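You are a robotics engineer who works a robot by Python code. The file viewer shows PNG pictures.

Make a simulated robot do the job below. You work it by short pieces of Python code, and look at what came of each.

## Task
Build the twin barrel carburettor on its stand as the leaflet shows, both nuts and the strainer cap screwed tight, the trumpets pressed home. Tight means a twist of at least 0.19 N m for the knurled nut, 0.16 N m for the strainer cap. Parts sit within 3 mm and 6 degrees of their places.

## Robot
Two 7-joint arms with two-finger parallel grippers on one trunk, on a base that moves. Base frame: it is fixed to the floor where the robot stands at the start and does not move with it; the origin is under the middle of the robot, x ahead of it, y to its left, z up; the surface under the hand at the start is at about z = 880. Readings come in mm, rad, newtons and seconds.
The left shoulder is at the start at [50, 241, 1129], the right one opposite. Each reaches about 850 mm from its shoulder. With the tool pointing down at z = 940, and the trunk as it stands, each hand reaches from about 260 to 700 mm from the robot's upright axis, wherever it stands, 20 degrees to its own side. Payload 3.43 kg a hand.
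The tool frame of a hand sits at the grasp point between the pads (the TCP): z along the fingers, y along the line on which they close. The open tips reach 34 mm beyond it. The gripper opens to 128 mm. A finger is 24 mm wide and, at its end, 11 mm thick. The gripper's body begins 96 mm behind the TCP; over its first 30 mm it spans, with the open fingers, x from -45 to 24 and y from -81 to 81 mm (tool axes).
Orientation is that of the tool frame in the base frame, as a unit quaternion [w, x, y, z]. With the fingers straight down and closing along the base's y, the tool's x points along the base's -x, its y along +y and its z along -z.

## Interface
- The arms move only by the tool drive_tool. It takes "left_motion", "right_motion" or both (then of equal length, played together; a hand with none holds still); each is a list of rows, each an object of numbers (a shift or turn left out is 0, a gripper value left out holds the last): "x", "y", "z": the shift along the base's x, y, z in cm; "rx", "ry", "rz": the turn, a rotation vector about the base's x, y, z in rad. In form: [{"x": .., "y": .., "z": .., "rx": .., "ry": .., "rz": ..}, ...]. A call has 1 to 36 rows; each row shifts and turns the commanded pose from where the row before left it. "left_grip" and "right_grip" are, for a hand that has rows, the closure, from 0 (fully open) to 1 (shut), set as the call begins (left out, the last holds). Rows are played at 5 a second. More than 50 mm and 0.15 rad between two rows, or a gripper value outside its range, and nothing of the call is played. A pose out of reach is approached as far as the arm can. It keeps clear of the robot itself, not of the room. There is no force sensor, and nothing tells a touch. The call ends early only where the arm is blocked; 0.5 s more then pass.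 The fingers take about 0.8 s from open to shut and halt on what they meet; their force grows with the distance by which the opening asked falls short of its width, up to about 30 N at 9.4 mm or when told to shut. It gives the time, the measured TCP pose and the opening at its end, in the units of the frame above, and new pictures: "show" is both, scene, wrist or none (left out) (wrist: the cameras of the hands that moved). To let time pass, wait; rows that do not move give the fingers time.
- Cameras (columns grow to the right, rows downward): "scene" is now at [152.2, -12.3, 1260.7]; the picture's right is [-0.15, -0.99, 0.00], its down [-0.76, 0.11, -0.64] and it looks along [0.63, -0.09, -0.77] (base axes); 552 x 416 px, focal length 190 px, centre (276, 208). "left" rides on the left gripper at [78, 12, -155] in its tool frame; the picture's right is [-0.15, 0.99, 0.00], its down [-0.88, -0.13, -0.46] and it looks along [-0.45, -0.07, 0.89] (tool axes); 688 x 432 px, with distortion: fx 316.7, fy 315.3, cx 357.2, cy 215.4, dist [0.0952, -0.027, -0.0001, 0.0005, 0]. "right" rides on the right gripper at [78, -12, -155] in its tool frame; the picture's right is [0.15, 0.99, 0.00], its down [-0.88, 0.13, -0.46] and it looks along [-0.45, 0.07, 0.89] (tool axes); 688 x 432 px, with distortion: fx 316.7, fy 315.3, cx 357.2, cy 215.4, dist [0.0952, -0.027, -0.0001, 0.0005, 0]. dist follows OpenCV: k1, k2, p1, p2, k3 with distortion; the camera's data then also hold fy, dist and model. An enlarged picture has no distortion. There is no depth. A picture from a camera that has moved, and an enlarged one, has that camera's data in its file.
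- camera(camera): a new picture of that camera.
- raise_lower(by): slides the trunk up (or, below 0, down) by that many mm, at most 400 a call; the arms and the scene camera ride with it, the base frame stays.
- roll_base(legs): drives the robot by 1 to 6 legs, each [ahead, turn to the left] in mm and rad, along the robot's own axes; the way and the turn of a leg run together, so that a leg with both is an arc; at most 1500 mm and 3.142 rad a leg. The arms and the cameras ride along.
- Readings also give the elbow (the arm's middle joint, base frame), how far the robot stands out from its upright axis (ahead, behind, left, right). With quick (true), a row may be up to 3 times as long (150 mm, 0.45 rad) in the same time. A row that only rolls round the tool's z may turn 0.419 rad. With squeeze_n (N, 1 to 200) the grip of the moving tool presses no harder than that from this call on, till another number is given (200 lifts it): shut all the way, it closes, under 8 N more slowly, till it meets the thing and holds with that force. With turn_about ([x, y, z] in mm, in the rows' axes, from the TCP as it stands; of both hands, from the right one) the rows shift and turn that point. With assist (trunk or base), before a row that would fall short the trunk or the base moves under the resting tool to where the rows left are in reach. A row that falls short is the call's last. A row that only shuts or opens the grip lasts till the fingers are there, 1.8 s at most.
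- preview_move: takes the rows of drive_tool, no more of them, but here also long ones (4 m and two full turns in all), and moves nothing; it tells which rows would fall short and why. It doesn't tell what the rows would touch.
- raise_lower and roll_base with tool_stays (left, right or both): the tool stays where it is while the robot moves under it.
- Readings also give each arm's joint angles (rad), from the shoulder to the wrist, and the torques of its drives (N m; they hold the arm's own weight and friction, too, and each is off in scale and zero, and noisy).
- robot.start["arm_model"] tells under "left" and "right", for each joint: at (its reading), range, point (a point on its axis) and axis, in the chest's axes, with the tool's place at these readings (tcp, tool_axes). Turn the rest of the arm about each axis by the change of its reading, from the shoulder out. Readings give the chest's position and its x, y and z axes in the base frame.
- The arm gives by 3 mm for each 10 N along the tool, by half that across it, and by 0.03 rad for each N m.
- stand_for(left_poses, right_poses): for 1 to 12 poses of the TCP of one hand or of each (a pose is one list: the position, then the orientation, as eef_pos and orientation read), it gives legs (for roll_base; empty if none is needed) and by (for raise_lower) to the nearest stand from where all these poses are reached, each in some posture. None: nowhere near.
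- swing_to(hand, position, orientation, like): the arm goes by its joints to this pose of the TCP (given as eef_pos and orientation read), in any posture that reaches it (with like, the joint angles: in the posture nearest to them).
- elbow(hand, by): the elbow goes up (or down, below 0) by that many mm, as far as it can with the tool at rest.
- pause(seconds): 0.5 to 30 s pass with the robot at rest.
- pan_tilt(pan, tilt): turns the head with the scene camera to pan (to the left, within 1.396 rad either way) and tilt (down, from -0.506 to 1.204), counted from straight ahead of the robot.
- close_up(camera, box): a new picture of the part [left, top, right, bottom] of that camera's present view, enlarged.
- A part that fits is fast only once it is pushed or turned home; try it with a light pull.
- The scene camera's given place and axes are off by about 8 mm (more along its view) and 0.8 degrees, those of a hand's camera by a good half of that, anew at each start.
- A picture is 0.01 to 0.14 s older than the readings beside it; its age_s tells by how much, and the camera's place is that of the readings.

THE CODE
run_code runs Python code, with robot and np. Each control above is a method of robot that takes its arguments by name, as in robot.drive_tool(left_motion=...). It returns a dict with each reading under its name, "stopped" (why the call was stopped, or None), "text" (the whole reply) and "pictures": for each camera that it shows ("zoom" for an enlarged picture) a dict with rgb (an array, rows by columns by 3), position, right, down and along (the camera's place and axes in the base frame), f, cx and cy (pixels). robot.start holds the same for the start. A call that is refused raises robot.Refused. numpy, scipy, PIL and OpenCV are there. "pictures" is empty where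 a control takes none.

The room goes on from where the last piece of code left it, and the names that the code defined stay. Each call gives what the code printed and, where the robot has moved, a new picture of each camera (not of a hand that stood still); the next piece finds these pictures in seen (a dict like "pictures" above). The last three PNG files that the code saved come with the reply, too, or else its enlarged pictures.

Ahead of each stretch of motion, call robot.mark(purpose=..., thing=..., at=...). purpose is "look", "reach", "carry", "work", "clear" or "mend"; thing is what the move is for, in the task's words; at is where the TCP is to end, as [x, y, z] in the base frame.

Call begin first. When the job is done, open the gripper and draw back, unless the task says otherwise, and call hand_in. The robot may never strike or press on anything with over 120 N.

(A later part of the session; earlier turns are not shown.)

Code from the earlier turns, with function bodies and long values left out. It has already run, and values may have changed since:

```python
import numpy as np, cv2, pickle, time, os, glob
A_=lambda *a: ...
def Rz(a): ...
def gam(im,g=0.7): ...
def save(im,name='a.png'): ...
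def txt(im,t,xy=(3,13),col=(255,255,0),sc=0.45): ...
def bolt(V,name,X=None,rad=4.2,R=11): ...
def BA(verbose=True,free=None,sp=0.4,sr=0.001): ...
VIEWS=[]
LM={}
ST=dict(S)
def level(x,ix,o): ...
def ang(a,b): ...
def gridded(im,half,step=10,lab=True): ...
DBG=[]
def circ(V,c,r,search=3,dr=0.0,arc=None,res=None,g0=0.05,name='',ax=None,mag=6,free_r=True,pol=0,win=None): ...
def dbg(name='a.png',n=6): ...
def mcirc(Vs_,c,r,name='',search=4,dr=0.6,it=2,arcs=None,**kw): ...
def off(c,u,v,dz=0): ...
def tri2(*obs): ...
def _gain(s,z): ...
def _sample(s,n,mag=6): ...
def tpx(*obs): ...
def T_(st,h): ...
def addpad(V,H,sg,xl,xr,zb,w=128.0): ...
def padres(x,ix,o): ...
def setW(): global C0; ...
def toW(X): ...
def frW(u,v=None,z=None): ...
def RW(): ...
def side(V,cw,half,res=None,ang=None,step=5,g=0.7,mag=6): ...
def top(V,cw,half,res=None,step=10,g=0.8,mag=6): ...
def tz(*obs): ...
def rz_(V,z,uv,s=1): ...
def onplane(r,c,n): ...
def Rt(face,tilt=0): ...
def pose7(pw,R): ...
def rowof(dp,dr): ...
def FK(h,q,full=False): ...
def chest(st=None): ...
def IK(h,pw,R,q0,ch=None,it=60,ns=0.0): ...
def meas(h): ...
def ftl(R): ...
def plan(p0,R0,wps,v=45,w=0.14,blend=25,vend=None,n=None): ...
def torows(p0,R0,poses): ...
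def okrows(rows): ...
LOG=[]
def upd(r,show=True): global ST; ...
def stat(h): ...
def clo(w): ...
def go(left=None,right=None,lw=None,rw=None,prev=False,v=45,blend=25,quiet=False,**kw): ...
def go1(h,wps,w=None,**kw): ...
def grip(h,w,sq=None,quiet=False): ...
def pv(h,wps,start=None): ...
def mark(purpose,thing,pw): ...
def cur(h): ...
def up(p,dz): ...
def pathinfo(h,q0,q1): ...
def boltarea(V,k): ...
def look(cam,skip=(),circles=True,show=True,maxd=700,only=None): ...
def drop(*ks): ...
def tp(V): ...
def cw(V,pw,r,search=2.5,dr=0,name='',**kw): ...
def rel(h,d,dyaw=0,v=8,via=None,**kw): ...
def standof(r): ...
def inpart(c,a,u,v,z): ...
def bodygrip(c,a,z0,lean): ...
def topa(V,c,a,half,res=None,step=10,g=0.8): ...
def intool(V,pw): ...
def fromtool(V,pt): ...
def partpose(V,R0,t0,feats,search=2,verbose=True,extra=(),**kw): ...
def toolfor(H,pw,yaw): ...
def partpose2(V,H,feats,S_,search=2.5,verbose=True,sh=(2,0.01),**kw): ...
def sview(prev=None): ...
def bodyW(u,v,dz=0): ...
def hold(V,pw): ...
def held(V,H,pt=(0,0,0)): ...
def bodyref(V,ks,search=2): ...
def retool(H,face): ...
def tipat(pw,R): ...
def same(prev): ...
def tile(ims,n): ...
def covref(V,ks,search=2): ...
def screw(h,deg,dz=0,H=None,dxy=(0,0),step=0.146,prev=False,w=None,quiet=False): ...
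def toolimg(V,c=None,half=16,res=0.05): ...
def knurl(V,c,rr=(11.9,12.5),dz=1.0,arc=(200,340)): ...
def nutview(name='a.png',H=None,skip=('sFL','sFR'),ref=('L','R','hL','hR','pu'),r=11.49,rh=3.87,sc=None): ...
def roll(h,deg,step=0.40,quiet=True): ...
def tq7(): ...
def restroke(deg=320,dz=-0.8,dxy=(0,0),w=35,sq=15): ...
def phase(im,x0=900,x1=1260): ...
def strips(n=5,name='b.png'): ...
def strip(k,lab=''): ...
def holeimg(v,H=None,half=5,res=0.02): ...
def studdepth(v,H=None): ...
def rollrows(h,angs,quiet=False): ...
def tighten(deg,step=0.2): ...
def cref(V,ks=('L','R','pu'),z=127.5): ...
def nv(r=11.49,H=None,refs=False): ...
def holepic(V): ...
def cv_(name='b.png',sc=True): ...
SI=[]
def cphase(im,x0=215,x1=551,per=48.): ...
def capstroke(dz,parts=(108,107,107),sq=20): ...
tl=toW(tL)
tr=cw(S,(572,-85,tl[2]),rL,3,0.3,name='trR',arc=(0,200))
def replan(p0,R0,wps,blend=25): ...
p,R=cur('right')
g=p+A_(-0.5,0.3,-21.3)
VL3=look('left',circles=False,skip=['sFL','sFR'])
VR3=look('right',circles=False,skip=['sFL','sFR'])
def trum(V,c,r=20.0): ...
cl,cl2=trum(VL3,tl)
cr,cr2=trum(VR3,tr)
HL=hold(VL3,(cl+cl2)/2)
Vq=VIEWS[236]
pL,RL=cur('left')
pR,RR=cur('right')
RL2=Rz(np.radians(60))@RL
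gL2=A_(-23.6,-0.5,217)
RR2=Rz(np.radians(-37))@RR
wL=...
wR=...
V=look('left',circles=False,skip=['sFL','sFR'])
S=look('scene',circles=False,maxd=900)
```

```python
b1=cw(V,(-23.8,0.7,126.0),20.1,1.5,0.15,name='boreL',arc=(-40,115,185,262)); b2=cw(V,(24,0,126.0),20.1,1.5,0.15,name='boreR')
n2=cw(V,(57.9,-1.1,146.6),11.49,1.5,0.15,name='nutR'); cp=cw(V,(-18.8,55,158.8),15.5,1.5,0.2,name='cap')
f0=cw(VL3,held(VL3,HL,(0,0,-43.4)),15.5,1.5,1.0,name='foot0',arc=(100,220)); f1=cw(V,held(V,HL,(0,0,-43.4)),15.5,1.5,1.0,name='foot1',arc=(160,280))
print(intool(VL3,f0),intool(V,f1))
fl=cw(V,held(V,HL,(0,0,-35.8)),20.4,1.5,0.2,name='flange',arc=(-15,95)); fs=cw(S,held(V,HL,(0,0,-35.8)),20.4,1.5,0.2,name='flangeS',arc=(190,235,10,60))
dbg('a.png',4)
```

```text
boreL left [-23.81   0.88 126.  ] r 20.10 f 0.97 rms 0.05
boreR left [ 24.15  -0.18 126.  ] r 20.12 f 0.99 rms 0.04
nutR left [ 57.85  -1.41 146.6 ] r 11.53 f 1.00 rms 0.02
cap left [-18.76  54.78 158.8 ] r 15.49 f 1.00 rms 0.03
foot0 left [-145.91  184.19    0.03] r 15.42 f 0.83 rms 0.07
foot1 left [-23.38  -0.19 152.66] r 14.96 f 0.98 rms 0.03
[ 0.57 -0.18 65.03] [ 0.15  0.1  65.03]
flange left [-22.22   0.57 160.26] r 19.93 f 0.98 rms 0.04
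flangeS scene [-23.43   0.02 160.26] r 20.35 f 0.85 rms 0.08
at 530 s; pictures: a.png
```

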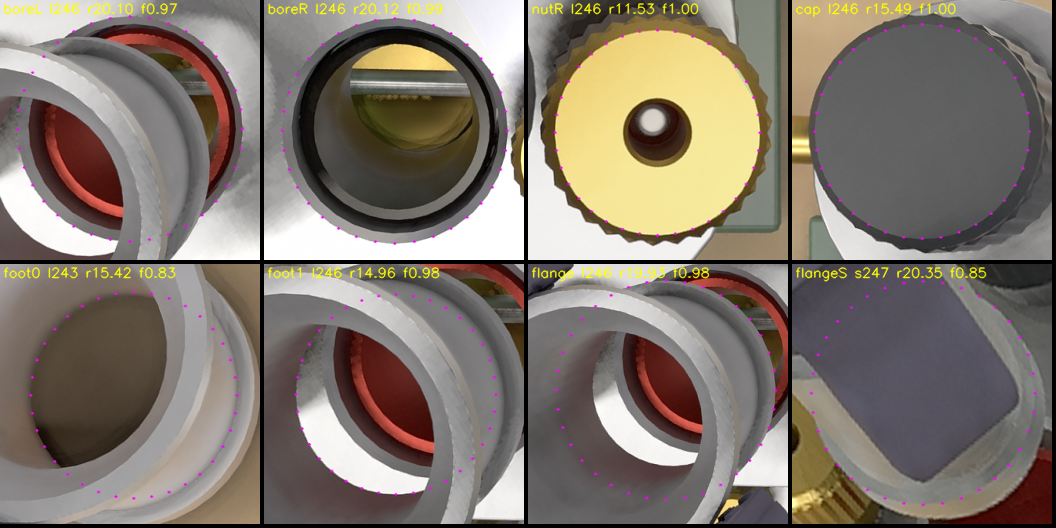

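```python
TL={'bR2':(b2,20.11),'nR2':(n2,11.52),'cap2':(cp,15.49)}
for k,(c_,r_) in TL.items(): LM[k]=frW(c_); V.obs[k]=(V.norm(frW(c_)),0.1)
def tview(h,H,keys,sc=None):
    V=look(h,circles=False,skip=['sFL','sFR'])
    for k in keys:
        if not V.vis(LM[k],10): continue
        c,rr,f,rms=circ(V,LM[k],TL[k][1],2.5,0.1,name=k)
        if f>0.8 and abs(rr-TL[k][1])<0.15: V.obs[k]=(V.norm(c),0.1)
    BA(False); setW(); DBG.clear(); print(list(V.obs),'tool',tp(V)[0].round(2),ftl(tp(V)[1]).round(2))
    c,c2=trum(V,held(V,H)); d=V.pose()[1]-frW(c); d=RW().T@d; a=np.degrees(np.arctan2(d[1],d[0]))+180
    f1=cw(V,up(c2,-43.4),15.0,1.5,0.0,name='foot',arc=(a-55,a+55),free_r=False); dbg('a.png')
    if sc is not None:
        S=look('scene',circles=False,maxd=900); BA(False); setW(); SI.append(side(S,sc,(38,42),0.12)); save(tile(SI[-2:],2),'b.png')
    return V
SI=[]
p,R=cur('left'); g=p+A_(-0.05,0.95,-23)
go(left=[(p+A_(-0.05,0.95,-4),R,4),(g,R,5)],blend=0)
V=tview('left',HL,TL,sc=(-23.8,0.8,138))
```

```text
t531.9 left W [-23.7   1.1 194.5] ftl [220.14   0.09   0.06] w 45.1 m-c [-0.1  0.6  0.4] [-1.9  0.5  2.5] q [ 2.21  0.39 -2.09  1.8  -1.03  1.25 -0.04] tq [8.5, -0.07, 5.76, -1.48, 0.0, -0.16, 0.1]
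['gFR', 'bR2', 'nR2', 'cap2'] tool [-23.78   1.26 194.  ] [220.09  -0.03  -0.16]
  trumpet [-23.75   1.4  172.37] byR [-23.7    1.43 172.5 ] r 20.01 f 1.00 in tool [ 0.1  -0.02 21.63] [ 0.16 -0.01 21.5 ]
foot left [-23.55   1.59 129.1 ] r 15.00 f 0.95 rms 0.04
at 532 s; pictures: scene, left, a.png, b.png
```

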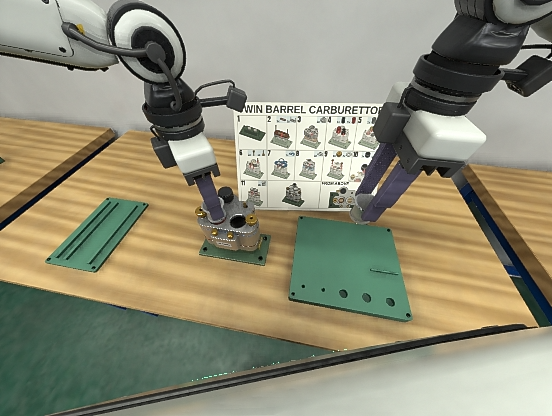

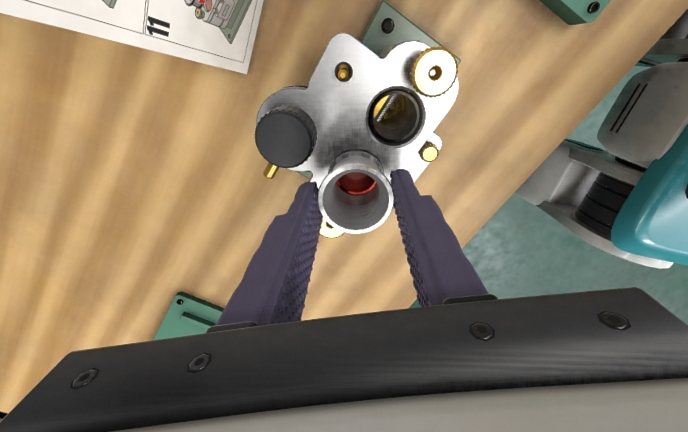

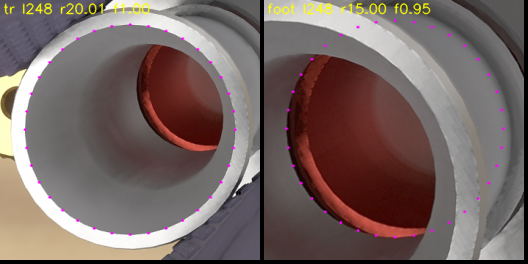

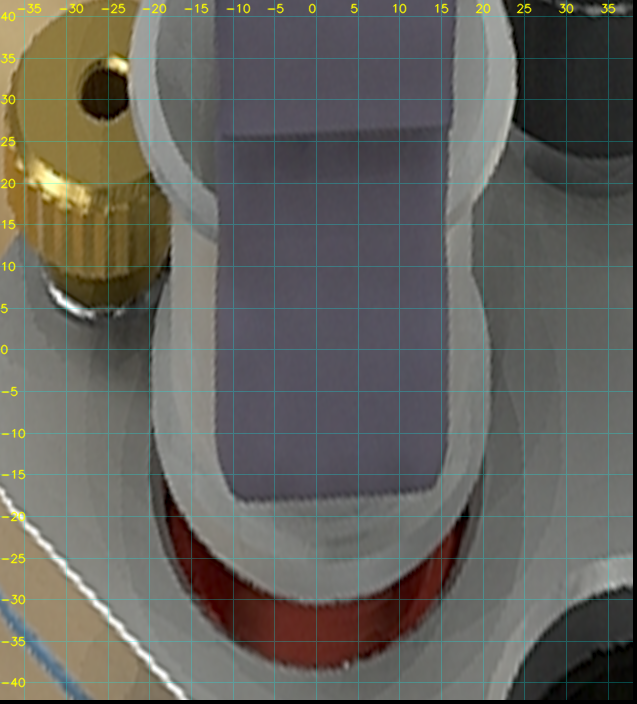

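```python
p,R=cur('left'); g=p+A_(-0.15,-0.55,-12)
mark('work','press the left trumpet home',up(p,-9))
go(left=[(p+A_(-0.15,-0.55,-2),R,2),(g,R,2.5)],blend=0)
V=tview('left',HL,TL,sc=(-23.8,0.8,138))
```

```text
t533.3 left W [-24.3   0.9 187.3] ftl [220.3   -0.12  -0.22] w 45.1 m-c [-0.5  1.   5.3] [4.4 0.8 5.2] q [ 2.2   0.39 -2.09  1.8  -1.04  1.23 -0.03] tq [5.57, -1.5, 3.19, -0.26, 0.01, -0.57, 0.04]
['gFR'] tool [-23.85   0.49 186.82] [220.11  -0.03  -0.23]
  trumpet [-23.91   0.6  165.19] byR [-23.85   0.64 165.35] r 20.02 f 1.00 in tool [ 0.02 -0.04 21.63] [ 0.09 -0.03 21.47]
foot left [-23.56   0.78 121.95] r 15.00 f 1.00 rms 0.03
at 533 s; pictures: scene, left, a.png, b.png
```

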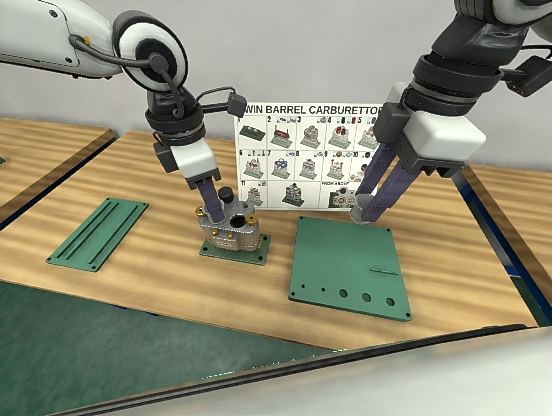

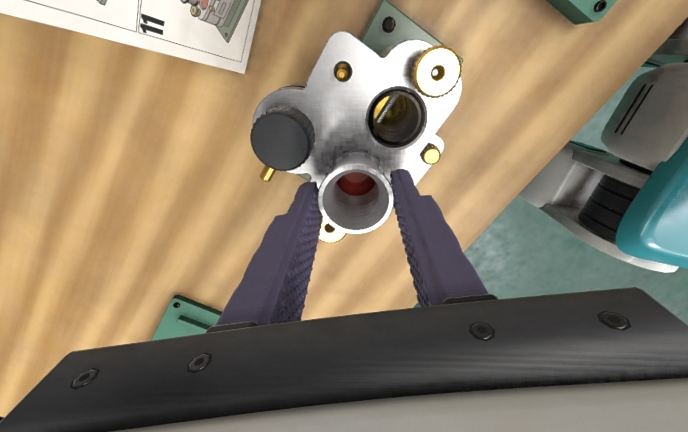

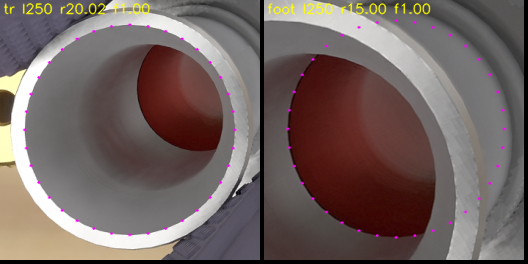

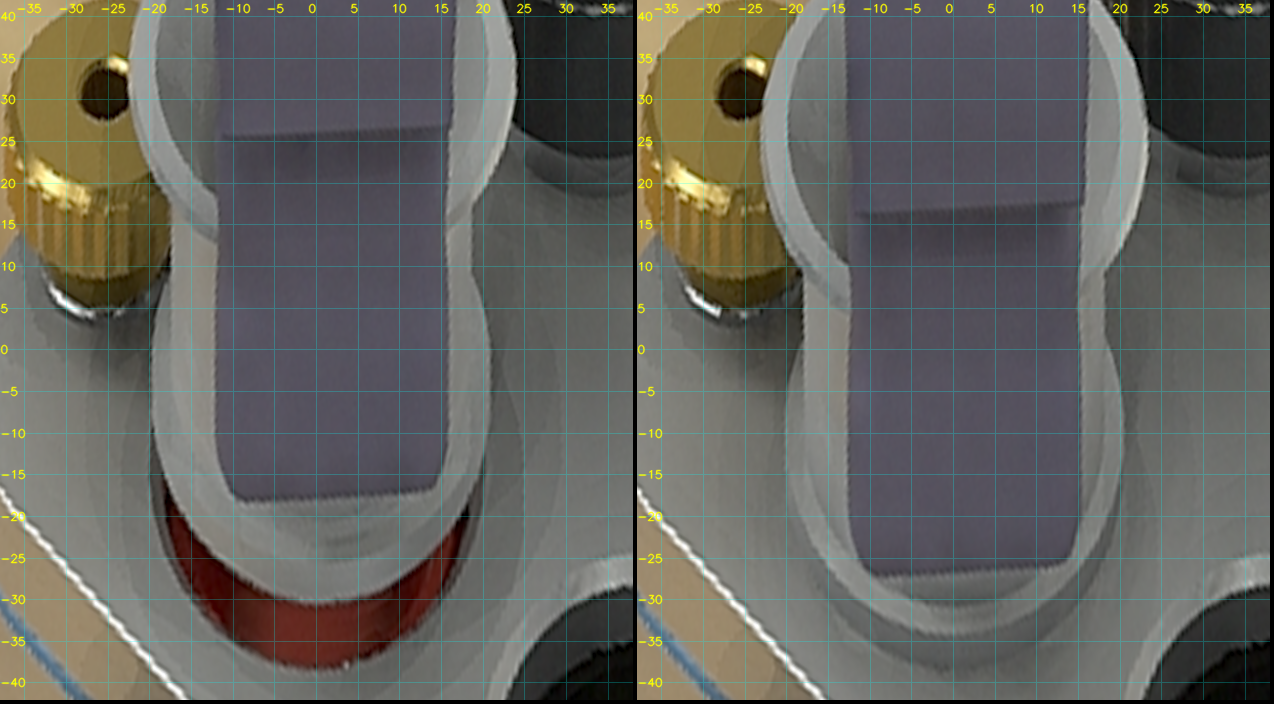

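```python
for k in list(TL):
    c,rr,f,rms=circ(V,LM[k],TL[k][1],2.5,0.3,name=k); print(k,toW(c).round(2),round(rr,2),round(f,2))
DBG.clear()
p,R=cur('left'); g=p+A_(0,0,-4.5)
go(left=[(p,R),(g,R,1.5)],blend=0,lw=0,squeeze_n=200)
V=tview('left',HL,TL,sc=(-23.8,0.8,138))
```

```text
bR2 [ 24.19  -0.95 117.56] 19.85 0.48
nR2 [ 58.63  -3.15 139.  ] 11.95 1.0
cap2 [-19.78  54.95 154.68] 15.81 1.0
t534.4 left W [-23.3   0.4 186. ] ftl [220.71  -0.03  -0.16] w 44.9 m-c [0.5 0.5 8.5] [ 2.5  1.4 12.4] q [ 2.19  0.39 -2.1   1.8  -1.04  1.23 -0.03] tq [4.17, -2.98, 1.71, 0.35, -0.07, -0.74, -0.1]
['tNL', 'gFR'] tool [-23.42   0.88 185.19] [220.54  -0.    -0.1 ]
  trumpet [-24.38   0.3  163.56] byR [-23.62   0.77 165.56] r 20.23 f 1.00 in tool [-1.11 -0.15 21.63] [-0.23 -0.02 19.63]
foot left [-23.33   0.92 122.16] r 15.00 f 1.00 rms 0.03
at 534 s; pictures: scene, a.png, b.png
```

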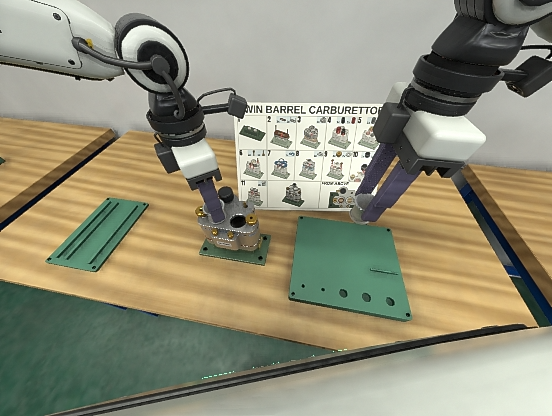

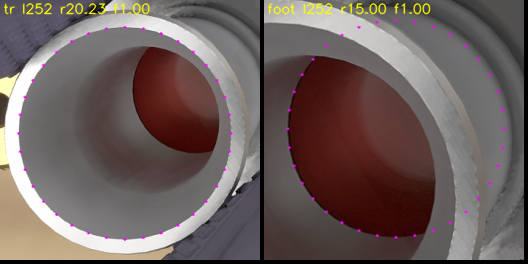

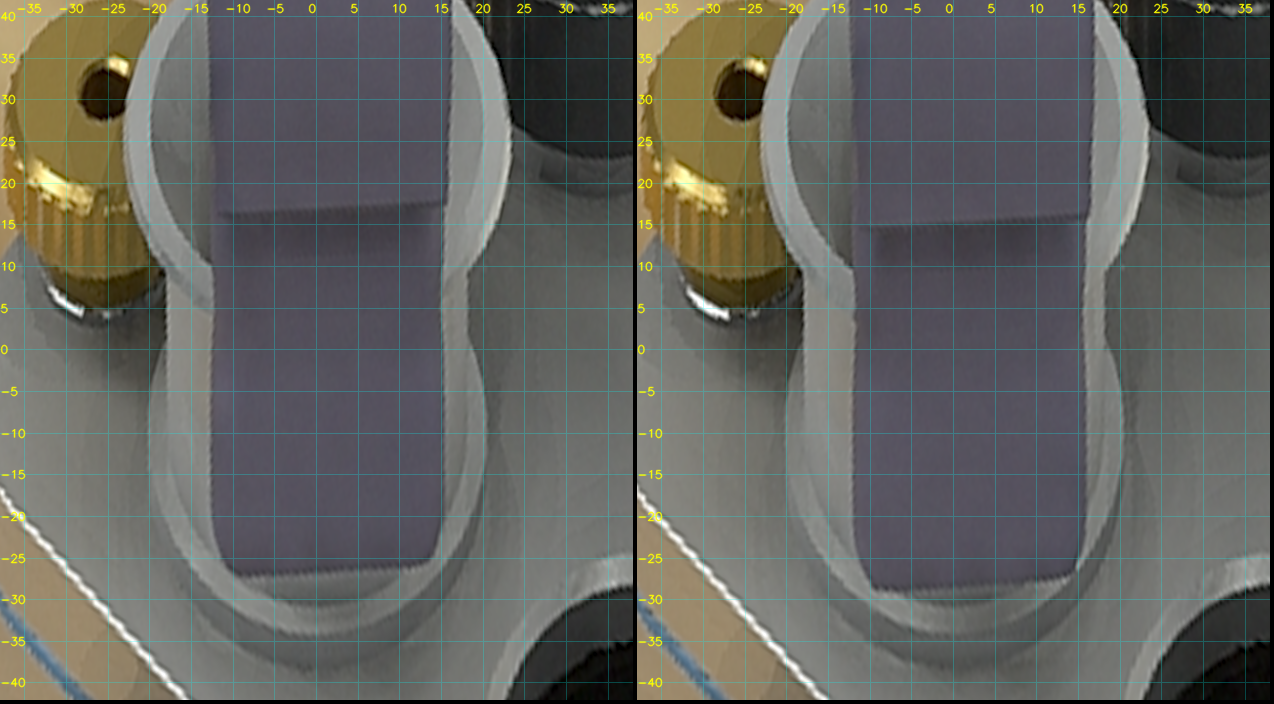

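```python
for k in list(TL):
    for v in VIEWS[246:]: v.obs.pop(k,None)
    LM.pop(k,None)
BA(False); setW()
HL=hold(V,trum(V,held(V,HL))[1]); DBG.clear()
def refs(V):
    out=[]
    for k in ('nR2','cap2'):
        if V.vis(frW(TL[k][0]),10):
            c,rr,f,rms=circ(V,frW(TL[k][0]),TL[k][1],2.5,0.3,name=k); o=V.pose()[1]; out.append((k,toW(c).round(2),toW(o+(c-o)*TL[k][1]/rr).round(2),round(f,2)))
    DBG.clear(); print(out)
refs(V)
p,R=cur('left'); g=A_(p[0],p[1],188.2)
mark('work','light pull on the left trumpet',g)
go(left=[(g,R,3)],blend=0)
V=tview('left',HL,[],sc=(-23.8,0.8,138)); refs(V)
```

```text
trumpet [-24.39   0.3  163.56] byR [-23.62   0.77 165.56] r 20.23 f 1.00 in tool [-1.11 -0.15 21.63] [-0.22 -0.02 19.63]
[('nR2', array([ 58.22,  -1.37, 146.6 ]), array([ 58.23,  -1.39, 146.5 ]), np.float64(1.0)), ('cap2', array([-18.29,  54.76, 158.8 ]), array([-18.36,  54.77, 158.61]), np.float64(1.0))]
t535.6 left W [-23.3   0.5 185.8] ftl [220.55   0.25   0.03] w 44.8 m-c [ 0.5  0.6 -2.4] [-3.3  3.   9.7] q [ 2.19  0.39 -2.09  1.8  -1.04  1.24 -0.03] tq [10.18, 1.59, 7.99, -2.15, 0.05, 0.25, -0.1]
['gFR'] tool [-23.14   0.55 185.67] [220.25   0.16  -0.01]
  trumpet [-23.45   0.32 166.05] byR [-23.41   0.35 166.17] r 20.01 f 1.00 in tool [-0.33 -0.02 19.63] [-0.28 -0.01 19.5 ]
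foot left [-23.02   0.45 122.77] r 15.00 f 1.00 rms 0.03
[('nR2', array([ 58.57,  -2.08, 146.6 ]), array([ 58.52,  -1.94, 147.23]), np.float64(1.0)), ('cap2', array([-18.12,  54.38, 158.8 ]), array([-18.  ,  54.35, 159.17]), np.float64(1.0))]
at 536 s; pictures: scene, a.png, b.png
```

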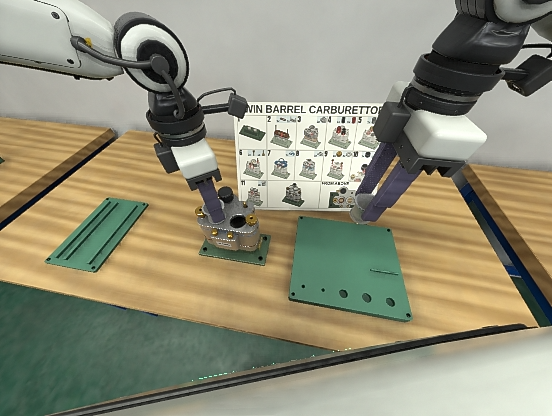

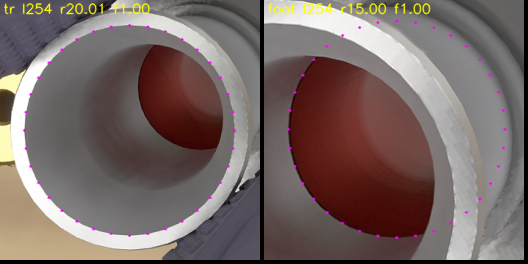

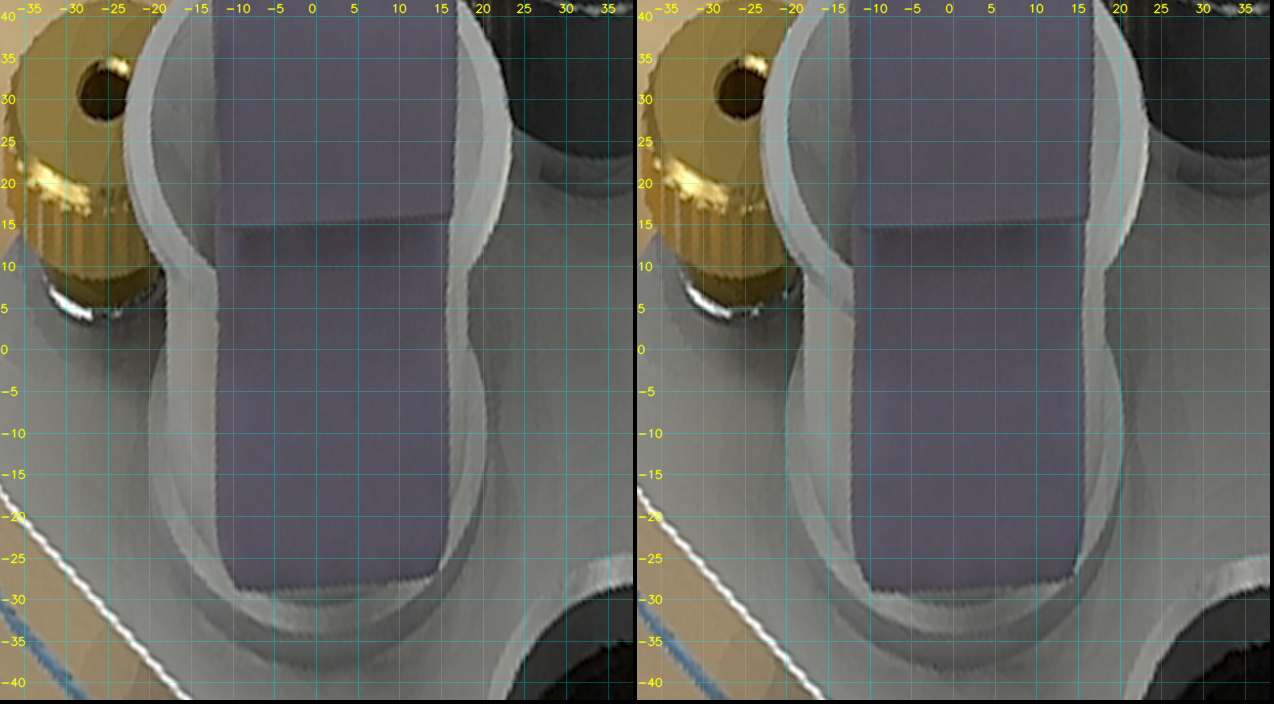

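```python
prev=None
for st,cm in LOG:
    if prev is not None:
        for h in ('left','right'):
            d=cm[h][0]-prev[h][0]
            if d[2]>1.5: print(h,st['t'],'move',d.round(0),'m-c z %.1f'%(st[h+'_eef_pos'][2]-cm[h][0][2]),'w',st[h+'_grip_width'],'at',toW(cm[h][0]).round(0))
    prev=cm
```

```text
right 14.5 move [ 96. 532.  59.] m-c z -0.8 w 53.9 at [-0.  1. 98.]
right 20.2 move [ -38. -483.   72.] m-c z 0.8 w 77.7 at [470. 120. 150.]
left 26.5 move [ -42. -408.  130.] m-c z -0.4 w 53.2 at [  0.   1. 180.]
left 31.1 move [  0.   0. 100.] m-c z -1.7 w 72.3 at [ -0.   1. 197.]
right 31.1 move [  0.   0. 100.] m-c z -0.2 w 77.7 at [470. 120. 250.]
right 40.9 move [-3.  1. 30.] m-c z -0.1 w 122.6 at [504. 382.  71.]
right 46.6 move [-176.  612.  120.] m-c z 2.1 w 122.6 at [-19.  18. 191.]
right 54.4 move [ 0.  0. 85.] m-c z 1.0 w 127.8 at [-18.  18. 192.]
right 62.1 move [116. 281.  93.] m-c z 0.5 w 34.3 at [-22.   0. 200.]
right 65.9 move [ 0.  0. 42.] m-c z 1.5 w 50.5 at [-22.   1. 189.]
right 75.1 move [110. 322.  92.] m-c z 1.1 w 35.0 at [ 25.   1. 199.]
right 79.4 move [ 0.  0. 42.] m-c z 0.8 w 50.1 at [ 24.   2. 188.]
right 86.9 move [134. 191.  92.] m-c z 0.6 w 36.1 at [-19.  50. 170.]
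right 92.9 move [-131. -505.   23.] m-c z -0.5 w 46.2 at [500.  90. 170.]
right 102.2 move [219. 242. 111.] m-c z 1.8 w 16.3 at [ 30.  51. 177.]
right 105.9 move [ 0.  0. 46.] m-c z 0.7 w 28.4 at [ 28.  50. 195.]
right 114.7 move [234. 289. 101.] m-c z 1.3 w 4.7 at [ 30.  50. 177.]
right 117.6 move [ 0.  0. 36.] m-c z 0.7 w 22.2 at [ 29.  51. 197.]
right 124.4 move [113. 179. 109.] m-c z 0.5 w 10.9 at [-17. -33. 184.]
right 127.8 move [ 0.  0. 36.] m-c z 0.1 w 21.7 at [-17. -32. 186.]
right 135.4 move [117. 187. 114.] m-c z 0.2 w 11.2 at [ 19. -32. 189.]
left 146.4 move [ 0.  0. 15.] m-c z 0.9 w 86.6 at [-366.   15.   65.]
left 150.0 move [-127. -383.  116.] m-c z -0.5 w 86.6 at [ 37.  18. 181.]
left 154.9 move [-2. -0. 42.] m-c z -0.2 w 98.3 at [ 37.  18. 189.]
left 164.2 move [ -20. -237.  148.] m-c z 0.1 w 86.7 at [ 39.  17. 184.]
left 170.8 move [131. 314.  41.] m-c z -1.8 w 99.8 at [-300.   40.  190.]
right 175.6 move [ 0.  0. 15.] m-c z 0.6 w 16.0 at [343.  54.  75.]
right 178.5 move [ 36. 288. 104.] m-c z -0.3 w 16.0 at [ 59.  -4. 178.]
right 181.5 move [ 0.  0. 26.] m-c z -0.1 w 28.2 at [ 58.  -4. 188.]
right 186.9 move [ 0.  0. 15.] m-c z -0.1 w 16.6 at [197.  29.  76.]
right 190.0 move [ 53. 251. 103.] m-c z -1.2 w 16.6 at [-58.  -2. 178.]
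right 193.6 move [ 0.  0. 30.] m-c z 0.7 w 28.5 at [-57.  -1. 191.]
right 205.0 move [ 18. 271. 119.] m-c z 0.8 w 23.7 at [-57.  -1. 189.]
right 371.4 move [ 29. 334. 150.] m-c z 2.2 w 24.4 at [ 58.   1. 218.]
right 444.4 move [ 39. 110.  16.] m-c z 1.1 w 37.9 at [-58.   2. 186.]
right 462.8 move [227. 238. 153.] m-c z 1.5 w 15.5 at [-19.  59. 217.]
right 477.5 move [ 80. 298. 125.] m-c z 0.8 w 33.0 at [-18.  56. 193.]
left 530.4 move [-213.  -57.  152.] m-c z -0.7 w 45.1 at [-24.  -0. 217.]
right 530.4 move [189. 250. 179.] m-c z 2.3 w 44.2 at [275.  15. 243.]
left 535.6 move [ 0.  0. 11.] m-c z -2.4 w 44.8 at [-24.  -0. 188.]
at 536 s; pictures: none, as the robot has not moved
```

```python
p,R=cur('left'); g=up(p,2.2)
go(left=[(g,R,1.2)],blend=0)
V=tview('left',HL,[],sc=(-23.8,0.8,138)); refs(V)
```

```text
t536.6 left W [-23.2   1.5 191. ] ftl [220.3    0.12   0.22] w 44.8 m-c [0.6 1.6 0.6] [-4.4 -0.8  5.2] q [ 2.2   0.4  -2.09  1.8  -1.03  1.25 -0.04] tq [8.06, -0.27, 5.99, -1.36, 0.0, -0.08, 0.1]
['tNL', 'gFR'] tool [-23.71   0.5  190.46] [220.22   0.12   0.18]
  trumpet [-23.97   0.22 170.83] byR [-23.93   0.25 170.93] r 20.01 f 1.00 in tool [-0.33 -0.02 19.63] [-0.29 -0.01 19.53]
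foot left [-23.44   0.22 127.53] r 15.00 f 1.00 rms 0.03
[('nR2', array([ 57.99,  -1.27, 146.6 ]), array([ 57.98,  -1.23, 146.78]), np.float64(1.0)), ('cap2', array([-18.63,  54.93, 158.8 ]), array([-18.62,  54.92, 158.85]), np.float64(1.0))]
at 537 s; pictures: scene, left, a.png, b.png
```

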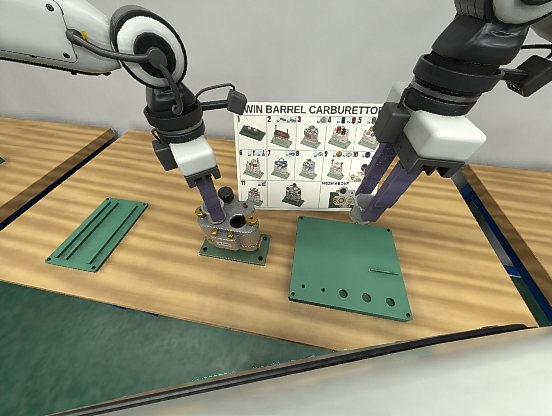

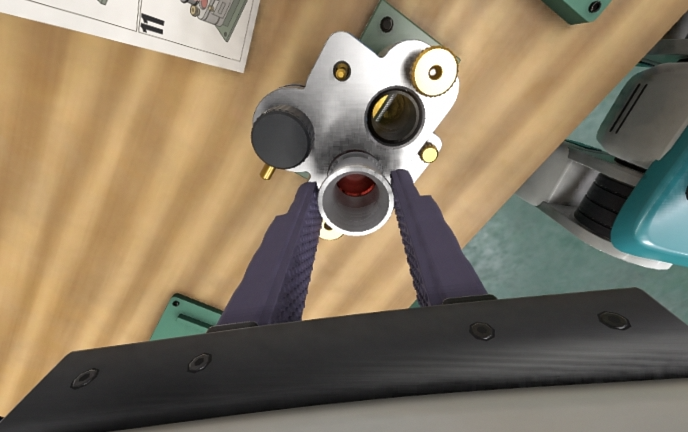

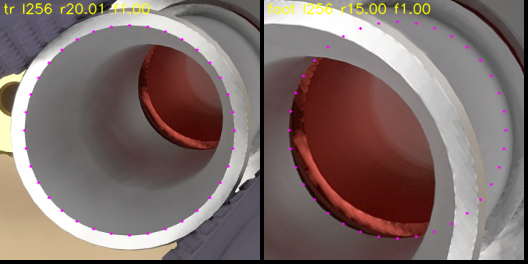

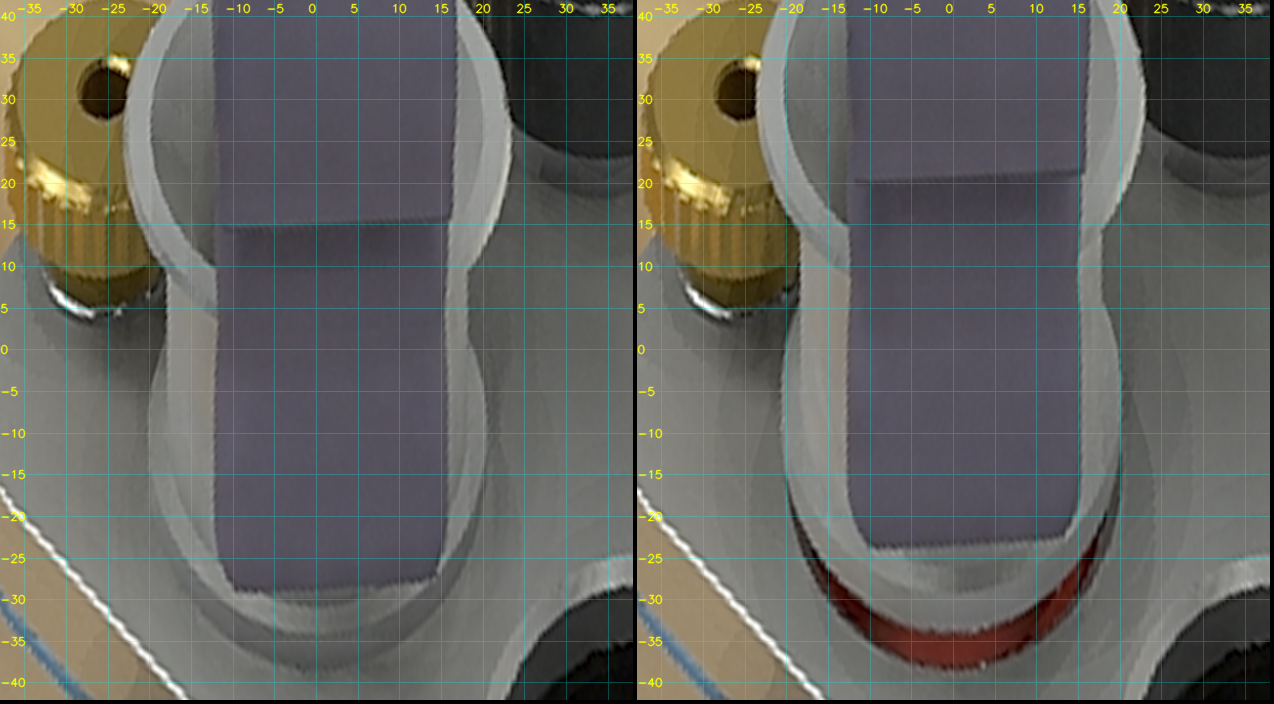

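```python
def jac(h,st):
    q=A_(st[h+'_joint angles']); Rn,pn,P,Ax=FK(h,q,True); Rc,_=chest(st); M=RW().T@Rc
    return np.vstack([M@np.cross(Ax,pn-P).T/1000,M@Ax.T])
def force(h,st,tq0):
    J=jac(h,st); d=A_(st[h+'_joint torques'])-tq0; sg=A_(0.45,0.45,0.4,0.4,0.2,0.2,0.05)
    Jt=J[:3].T/sg[:,None]; F=np.linalg.lstsq(Jt,d/sg,rcond=None)[0]; cov=np.linalg.inv(Jt.T@Jt)
    return F.round(1),np.sqrt(np.diag(cov)).round(1)
L_=[l[0] for l in LOG if l[0]['t']>530]
tq0=np.mean([L_[i]['left_joint torques'] for i in (0,1,-1)],0); print(tq0.round(2))
for st in L_: print(st['t'],force('left',st,tq0))
print(jac('left',ST)[2].round(3))
```

```text
[ 8.42  0.09  5.97 -1.61  0.01 -0.1   0.06]
530.4 (array([-0.4,  0. ,  1.1]), array([0.7, 0.8, 1. ]))
531.9 (array([ 0.1,  0.1, -0.4]), array([0.7, 0.8, 1. ]))
533.3 (array([  1. ,   1.2, -10. ]), array([0.7, 0.8, 1. ]))
534.4 (array([  1.5,   1.9, -15.3]), array([0.7, 0.8, 1. ]))
535.6 (array([-0.7, -1.3,  6.9]), array([0.7, 0.8, 1. ]))
536.6 (array([ 0.3, -0.1, -0.8]), array([0.7, 0.8, 1. ]))
[ 0.37  0.09  0.26 -0.15  0.    0.   -0.  ]
at 537 s; pictures: none, as the robot has not moved
```

```python
p,R=cur('left')
mark('mend','left trumpet, freed by the pull',up(p,7))
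go(left=[(p+A_(0.1,0.2,7),R,3.5)],blend=0,quiet=True)
V=tview('left',HL,[]); refs(V)
```

```text
['gFR'] tool [-23.68  -0.28 197.24] [220.23   0.12   0.2 ]
  trumpet [-23.93  -0.56 177.61] byR [-23.89  -0.54 177.71] r 20.01 f 1.00 in tool [-0.33 -0.02 19.63] [-0.29 -0.01 19.53]
foot left [-23.41  -0.57 134.31] r 15.00 f 0.93 rms 0.03
[('nR2', array([ 57.56,  -1.11, 146.6 ]), array([ 57.57,  -1.14, 146.42]), np.float64(1.0)), ('cap2', array([-18.97,  54.96, 158.8 ]), array([-19.08,  54.99, 158.47]), np.float64(1.0))]
at 538 s; pictures: scene, left, a.png
```

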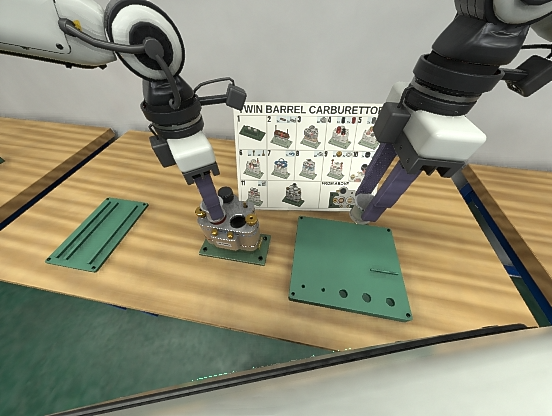

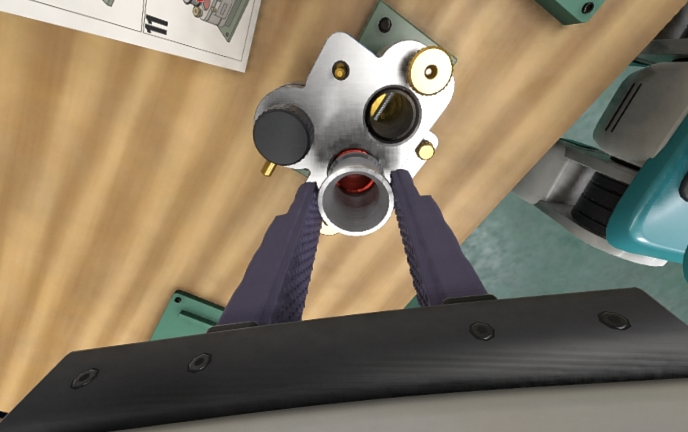

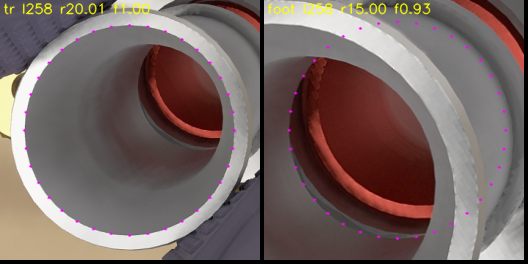

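```python
p,R=cur('left'); mark('mend','press the left trumpet home again',up(p,-12))
go(left=[(p+A_(-0.2,0.5,-6),R,3)],blend=0,quiet=True)
V=tview('left',HL,[]); refs(V)
c,_,_,_=circ(V,frW(TL['cap2'][0]),15.49,2.5,0.3); o1=toW(c)-TL['cap2'][0]; c,_,_,_=circ(V,frW(TL['nR2'][0]),11.52,2.5,0.3); o2=toW(c)-TL['nR2'][0]; DBG.clear()
ft=held(V,HL,(0,0,-43.4)); e=A_(-23.8,0.88,0)+(o1+o2)/2-ft; print('err',e[:2].round(2),ft)
p,R=cur('left'); d=A_(0.7*e[0],0.7*e[1],0)
assert np.abs(e[:2]).max()<1.8
go(left=[(p+d+A_(0,0,-1.5),R,1.5),(A_(p[0]+d[0],p[1]+d[1],175.5),R,2)],blend=0)
print(force('left',ST,tq0))
V=tview('left',HL,[],sc=(-23.8,0.8,138)); refs(V)
```

```text
['tNL', 'gFR'] tool [-23.7    1.89 191.81] [220.2    0.15   0.22]
  trumpet [-23.94   1.6  172.18] byR [-23.9    1.62 172.29] r 20.01 f 1.00 in tool [-0.33 -0.01 19.63] [-0.28 -0.   19.52]
foot left [-23.41   1.57 128.89] r 15.00 f 0.93 rms 0.03
[('nR2', array([ 58.01,  -1.25, 146.6 ]), array([ 58.01,  -1.25, 146.61]), np.float64(1.0)), ('cap2', array([-18.56,  54.9 , 158.8 ]), array([-18.6 ,  54.91, 158.67]), np.float64(1.0))]
err [ 0.19 -0.39] [-23.8    1.41 128.78]
t541.4 left W [-23.5   0.9 183.9] ftl [220.65   0.03  -0.25] w 44.8 m-c [0.3 0.6 8.4] [ 3.   3.3 11.3] q [ 2.18  0.39 -2.09  1.8  -1.05  1.24 -0.02] tq [4.13, -2.65, 1.5, 0.06, -0.13, -0.64, -0.11]
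(array([  0.8,   2. , -15.3]), array([0.7, 0.8, 1. ]))
['tNL', 'gFR'] tool [-23.33   0.97 183.9 ] [220.52  -0.04  -0.14]
  trumpet [-24.24   0.39 164.27] byR [-23.74   0.7  165.57] r 20.15 f 1.00 in tool [-1.08 -0.1  19.63] [-0.5  -0.01 18.33]
foot left [-23.41   0.87 122.17] r 15.00 f 1.00 rms 0.03
[('nR2', array([ 58.16,  -1.43, 146.6 ]), array([ 58.15,  -1.42, 146.61]), np.float64(1.0)), ('cap2', array([-18.42,  54.71, 158.8 ]), array([-18.48,  54.73, 158.62]), np.float64(1.0))]
at 541 s; pictures: scene, left, a.png, b.png
```

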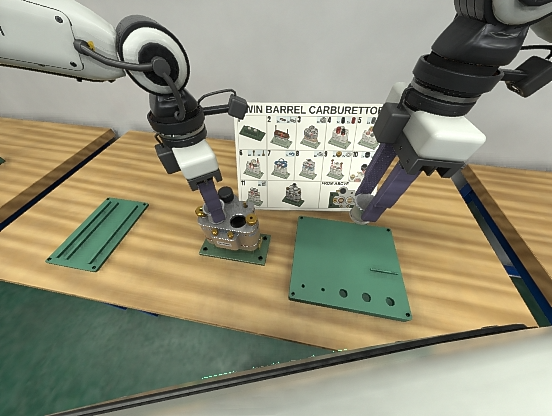

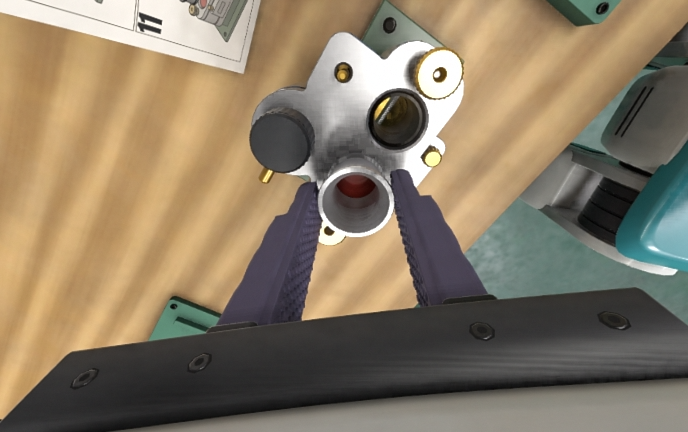

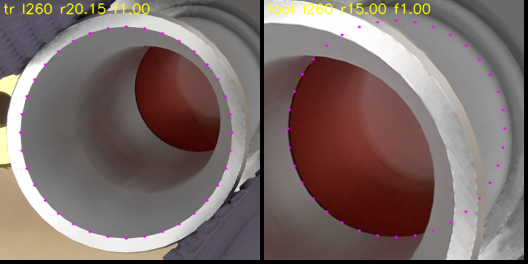

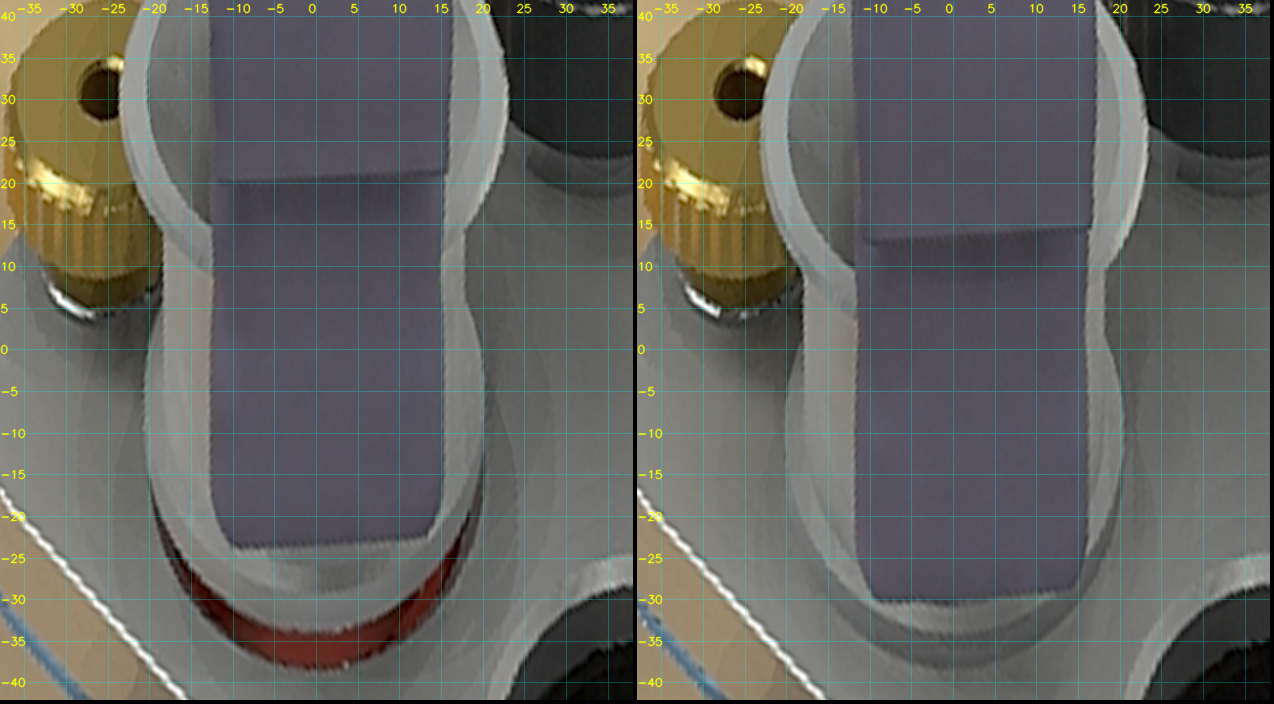

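```python
HL=hold(V,trum(V,held(V,HL))[1]); DBG.clear()
p,R=cur('left'); g=A_(p[0],p[1],186.0)
mark('work','light pull on the left trumpet',g)
go(left=[(up(g,-3),R,3.5),(g,R,1.2)],blend=0)
print(force('left',ST,tq0))
V=tview('left',HL,[],sc=(-23.8,0.8,138)); refs(V)
```

```text
trumpet [-24.24   0.39 164.27] byR [-23.74   0.7  165.57] r 20.15 f 1.00 in tool [-1.08 -0.1  19.63] [-0.5  -0.01 18.33]
t542.9 left W [-23.5   1.3 183.8] ftl [220.39   0.     0.  ] w 44.8 m-c [ 0.3  0.9 -2.2] [0.  0.  6.9] q [ 2.2   0.39 -2.1   1.8  -1.04  1.23 -0.03] tq [10.67, 1.02, 8.23, -2.47, 0.0, 0.25, -0.09]
(array([-0.4, -1. ,  7.7]), array([0.7, 0.8, 1. ]))
['gFR'] tool [-23.38   1.32 183.76] [220.31   0.09  -0.03]
  trumpet [-23.89   0.92 165.42] byR [-23.79   0.98 165.66] r 20.03 f 1.00 in tool [-0.61 -0.02 18.33] [-0.51 -0.   18.1 ]
foot left [-23.41   1.07 122.26] r 15.00 f 1.00 rms 0.03
[('nR2', array([ 58.11,  -1.2 , 146.6 ]), array([ 58.1 ,  -1.19, 146.66]), np.float64(1.0)), ('cap2', array([-18.43,  54.97, 158.8 ]), array([-18.51,  54.99, 158.57]), np.float64(1.0))]
at 543 s; pictures: scene, a.png, b.png
```

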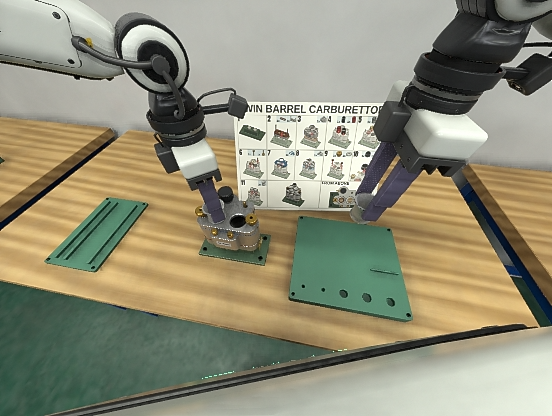

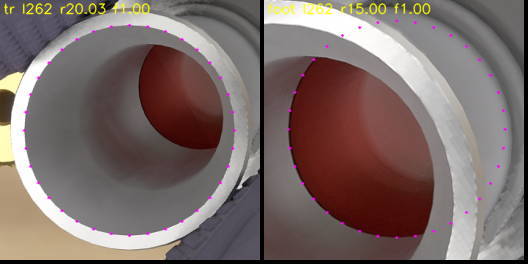

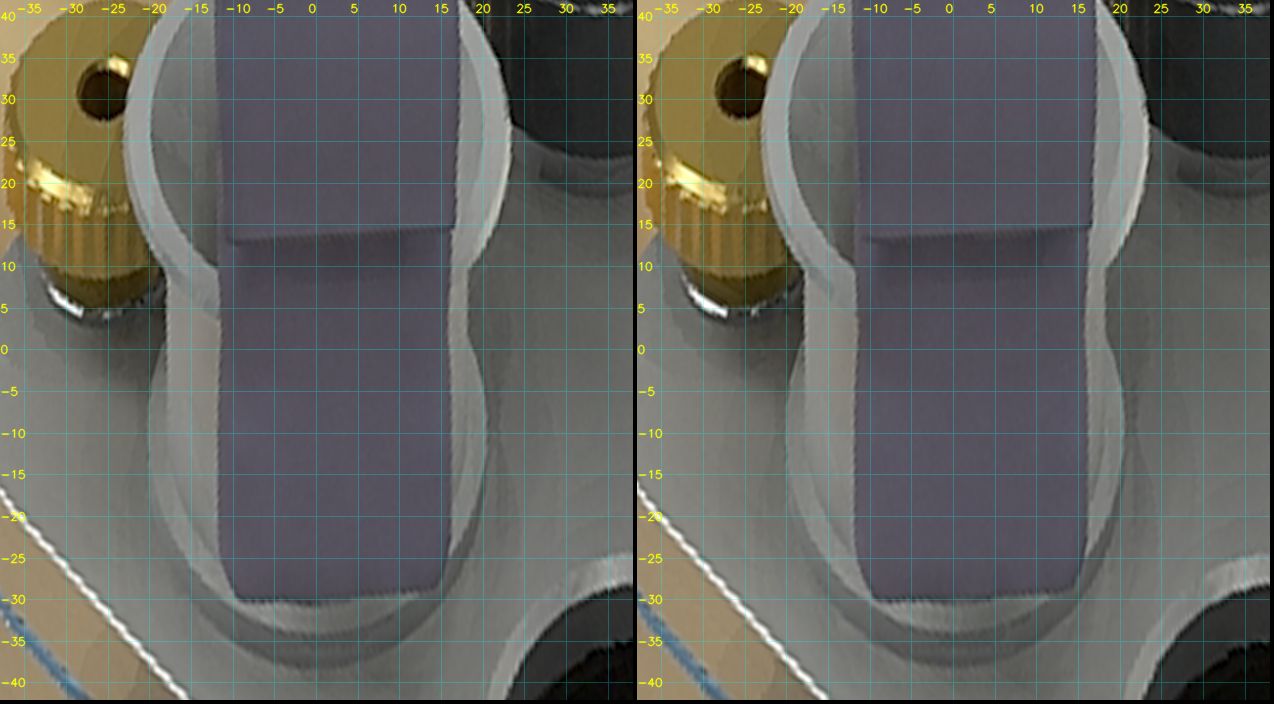

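```python
mark('clear','left trumpet',up(cur('left')[0],30))
grip('left',53)
print(force('left',ST,tq0))
V=look('left',circles=False,skip=['sFL','sFR']); BA(False); setW(); print(list(V.obs),tp(V)[0].round(2)); c,c2=trum(V,(-23.8,0.9,165.5)); refs(V)
S=look('scene',circles=False,maxd=900); BA(False); setW(); SI.append(side(S,(-23.8,0.8,138),(38,42),0.12)); save(tile(SI[-2:],2),'b.png')
```

```text
t543.9 left W [-23.4   1.8 186.9] ftl [220.39   0.     0.  ] w 52.4 m-c [0.3 1.5 0.9] [0.  0.  6.9] q [ 2.2   0.39 -2.1   1.8  -1.03  1.23 -0.03] tq [8.03, -0.23, 5.65, -1.52, 0.05, -0.05, 0.05]
(array([ 0. , -0.1, -1.1]), array([0.7, 0.8, 1. ]))
['gFR'] [-23.4    1.18 186.82]
  trumpet [-24.03   0.49 165.5 ] byR [-23.84   0.61 166.  ] r 20.06 f 1.00 in tool [-0.89  0.1  21.33] [-0.67  0.13 20.82]
[('nR2', array([ 58.13,  -1.67, 146.6 ]), array([ 58.09,  -1.55, 147.12]), np.float64(1.0)), ('cap2', array([-18.61,  54.65, 158.8 ]), array([-18.48,  54.63, 159.17]), np.float64(1.0))]
at 544 s; pictures: scene, left, b.png
```

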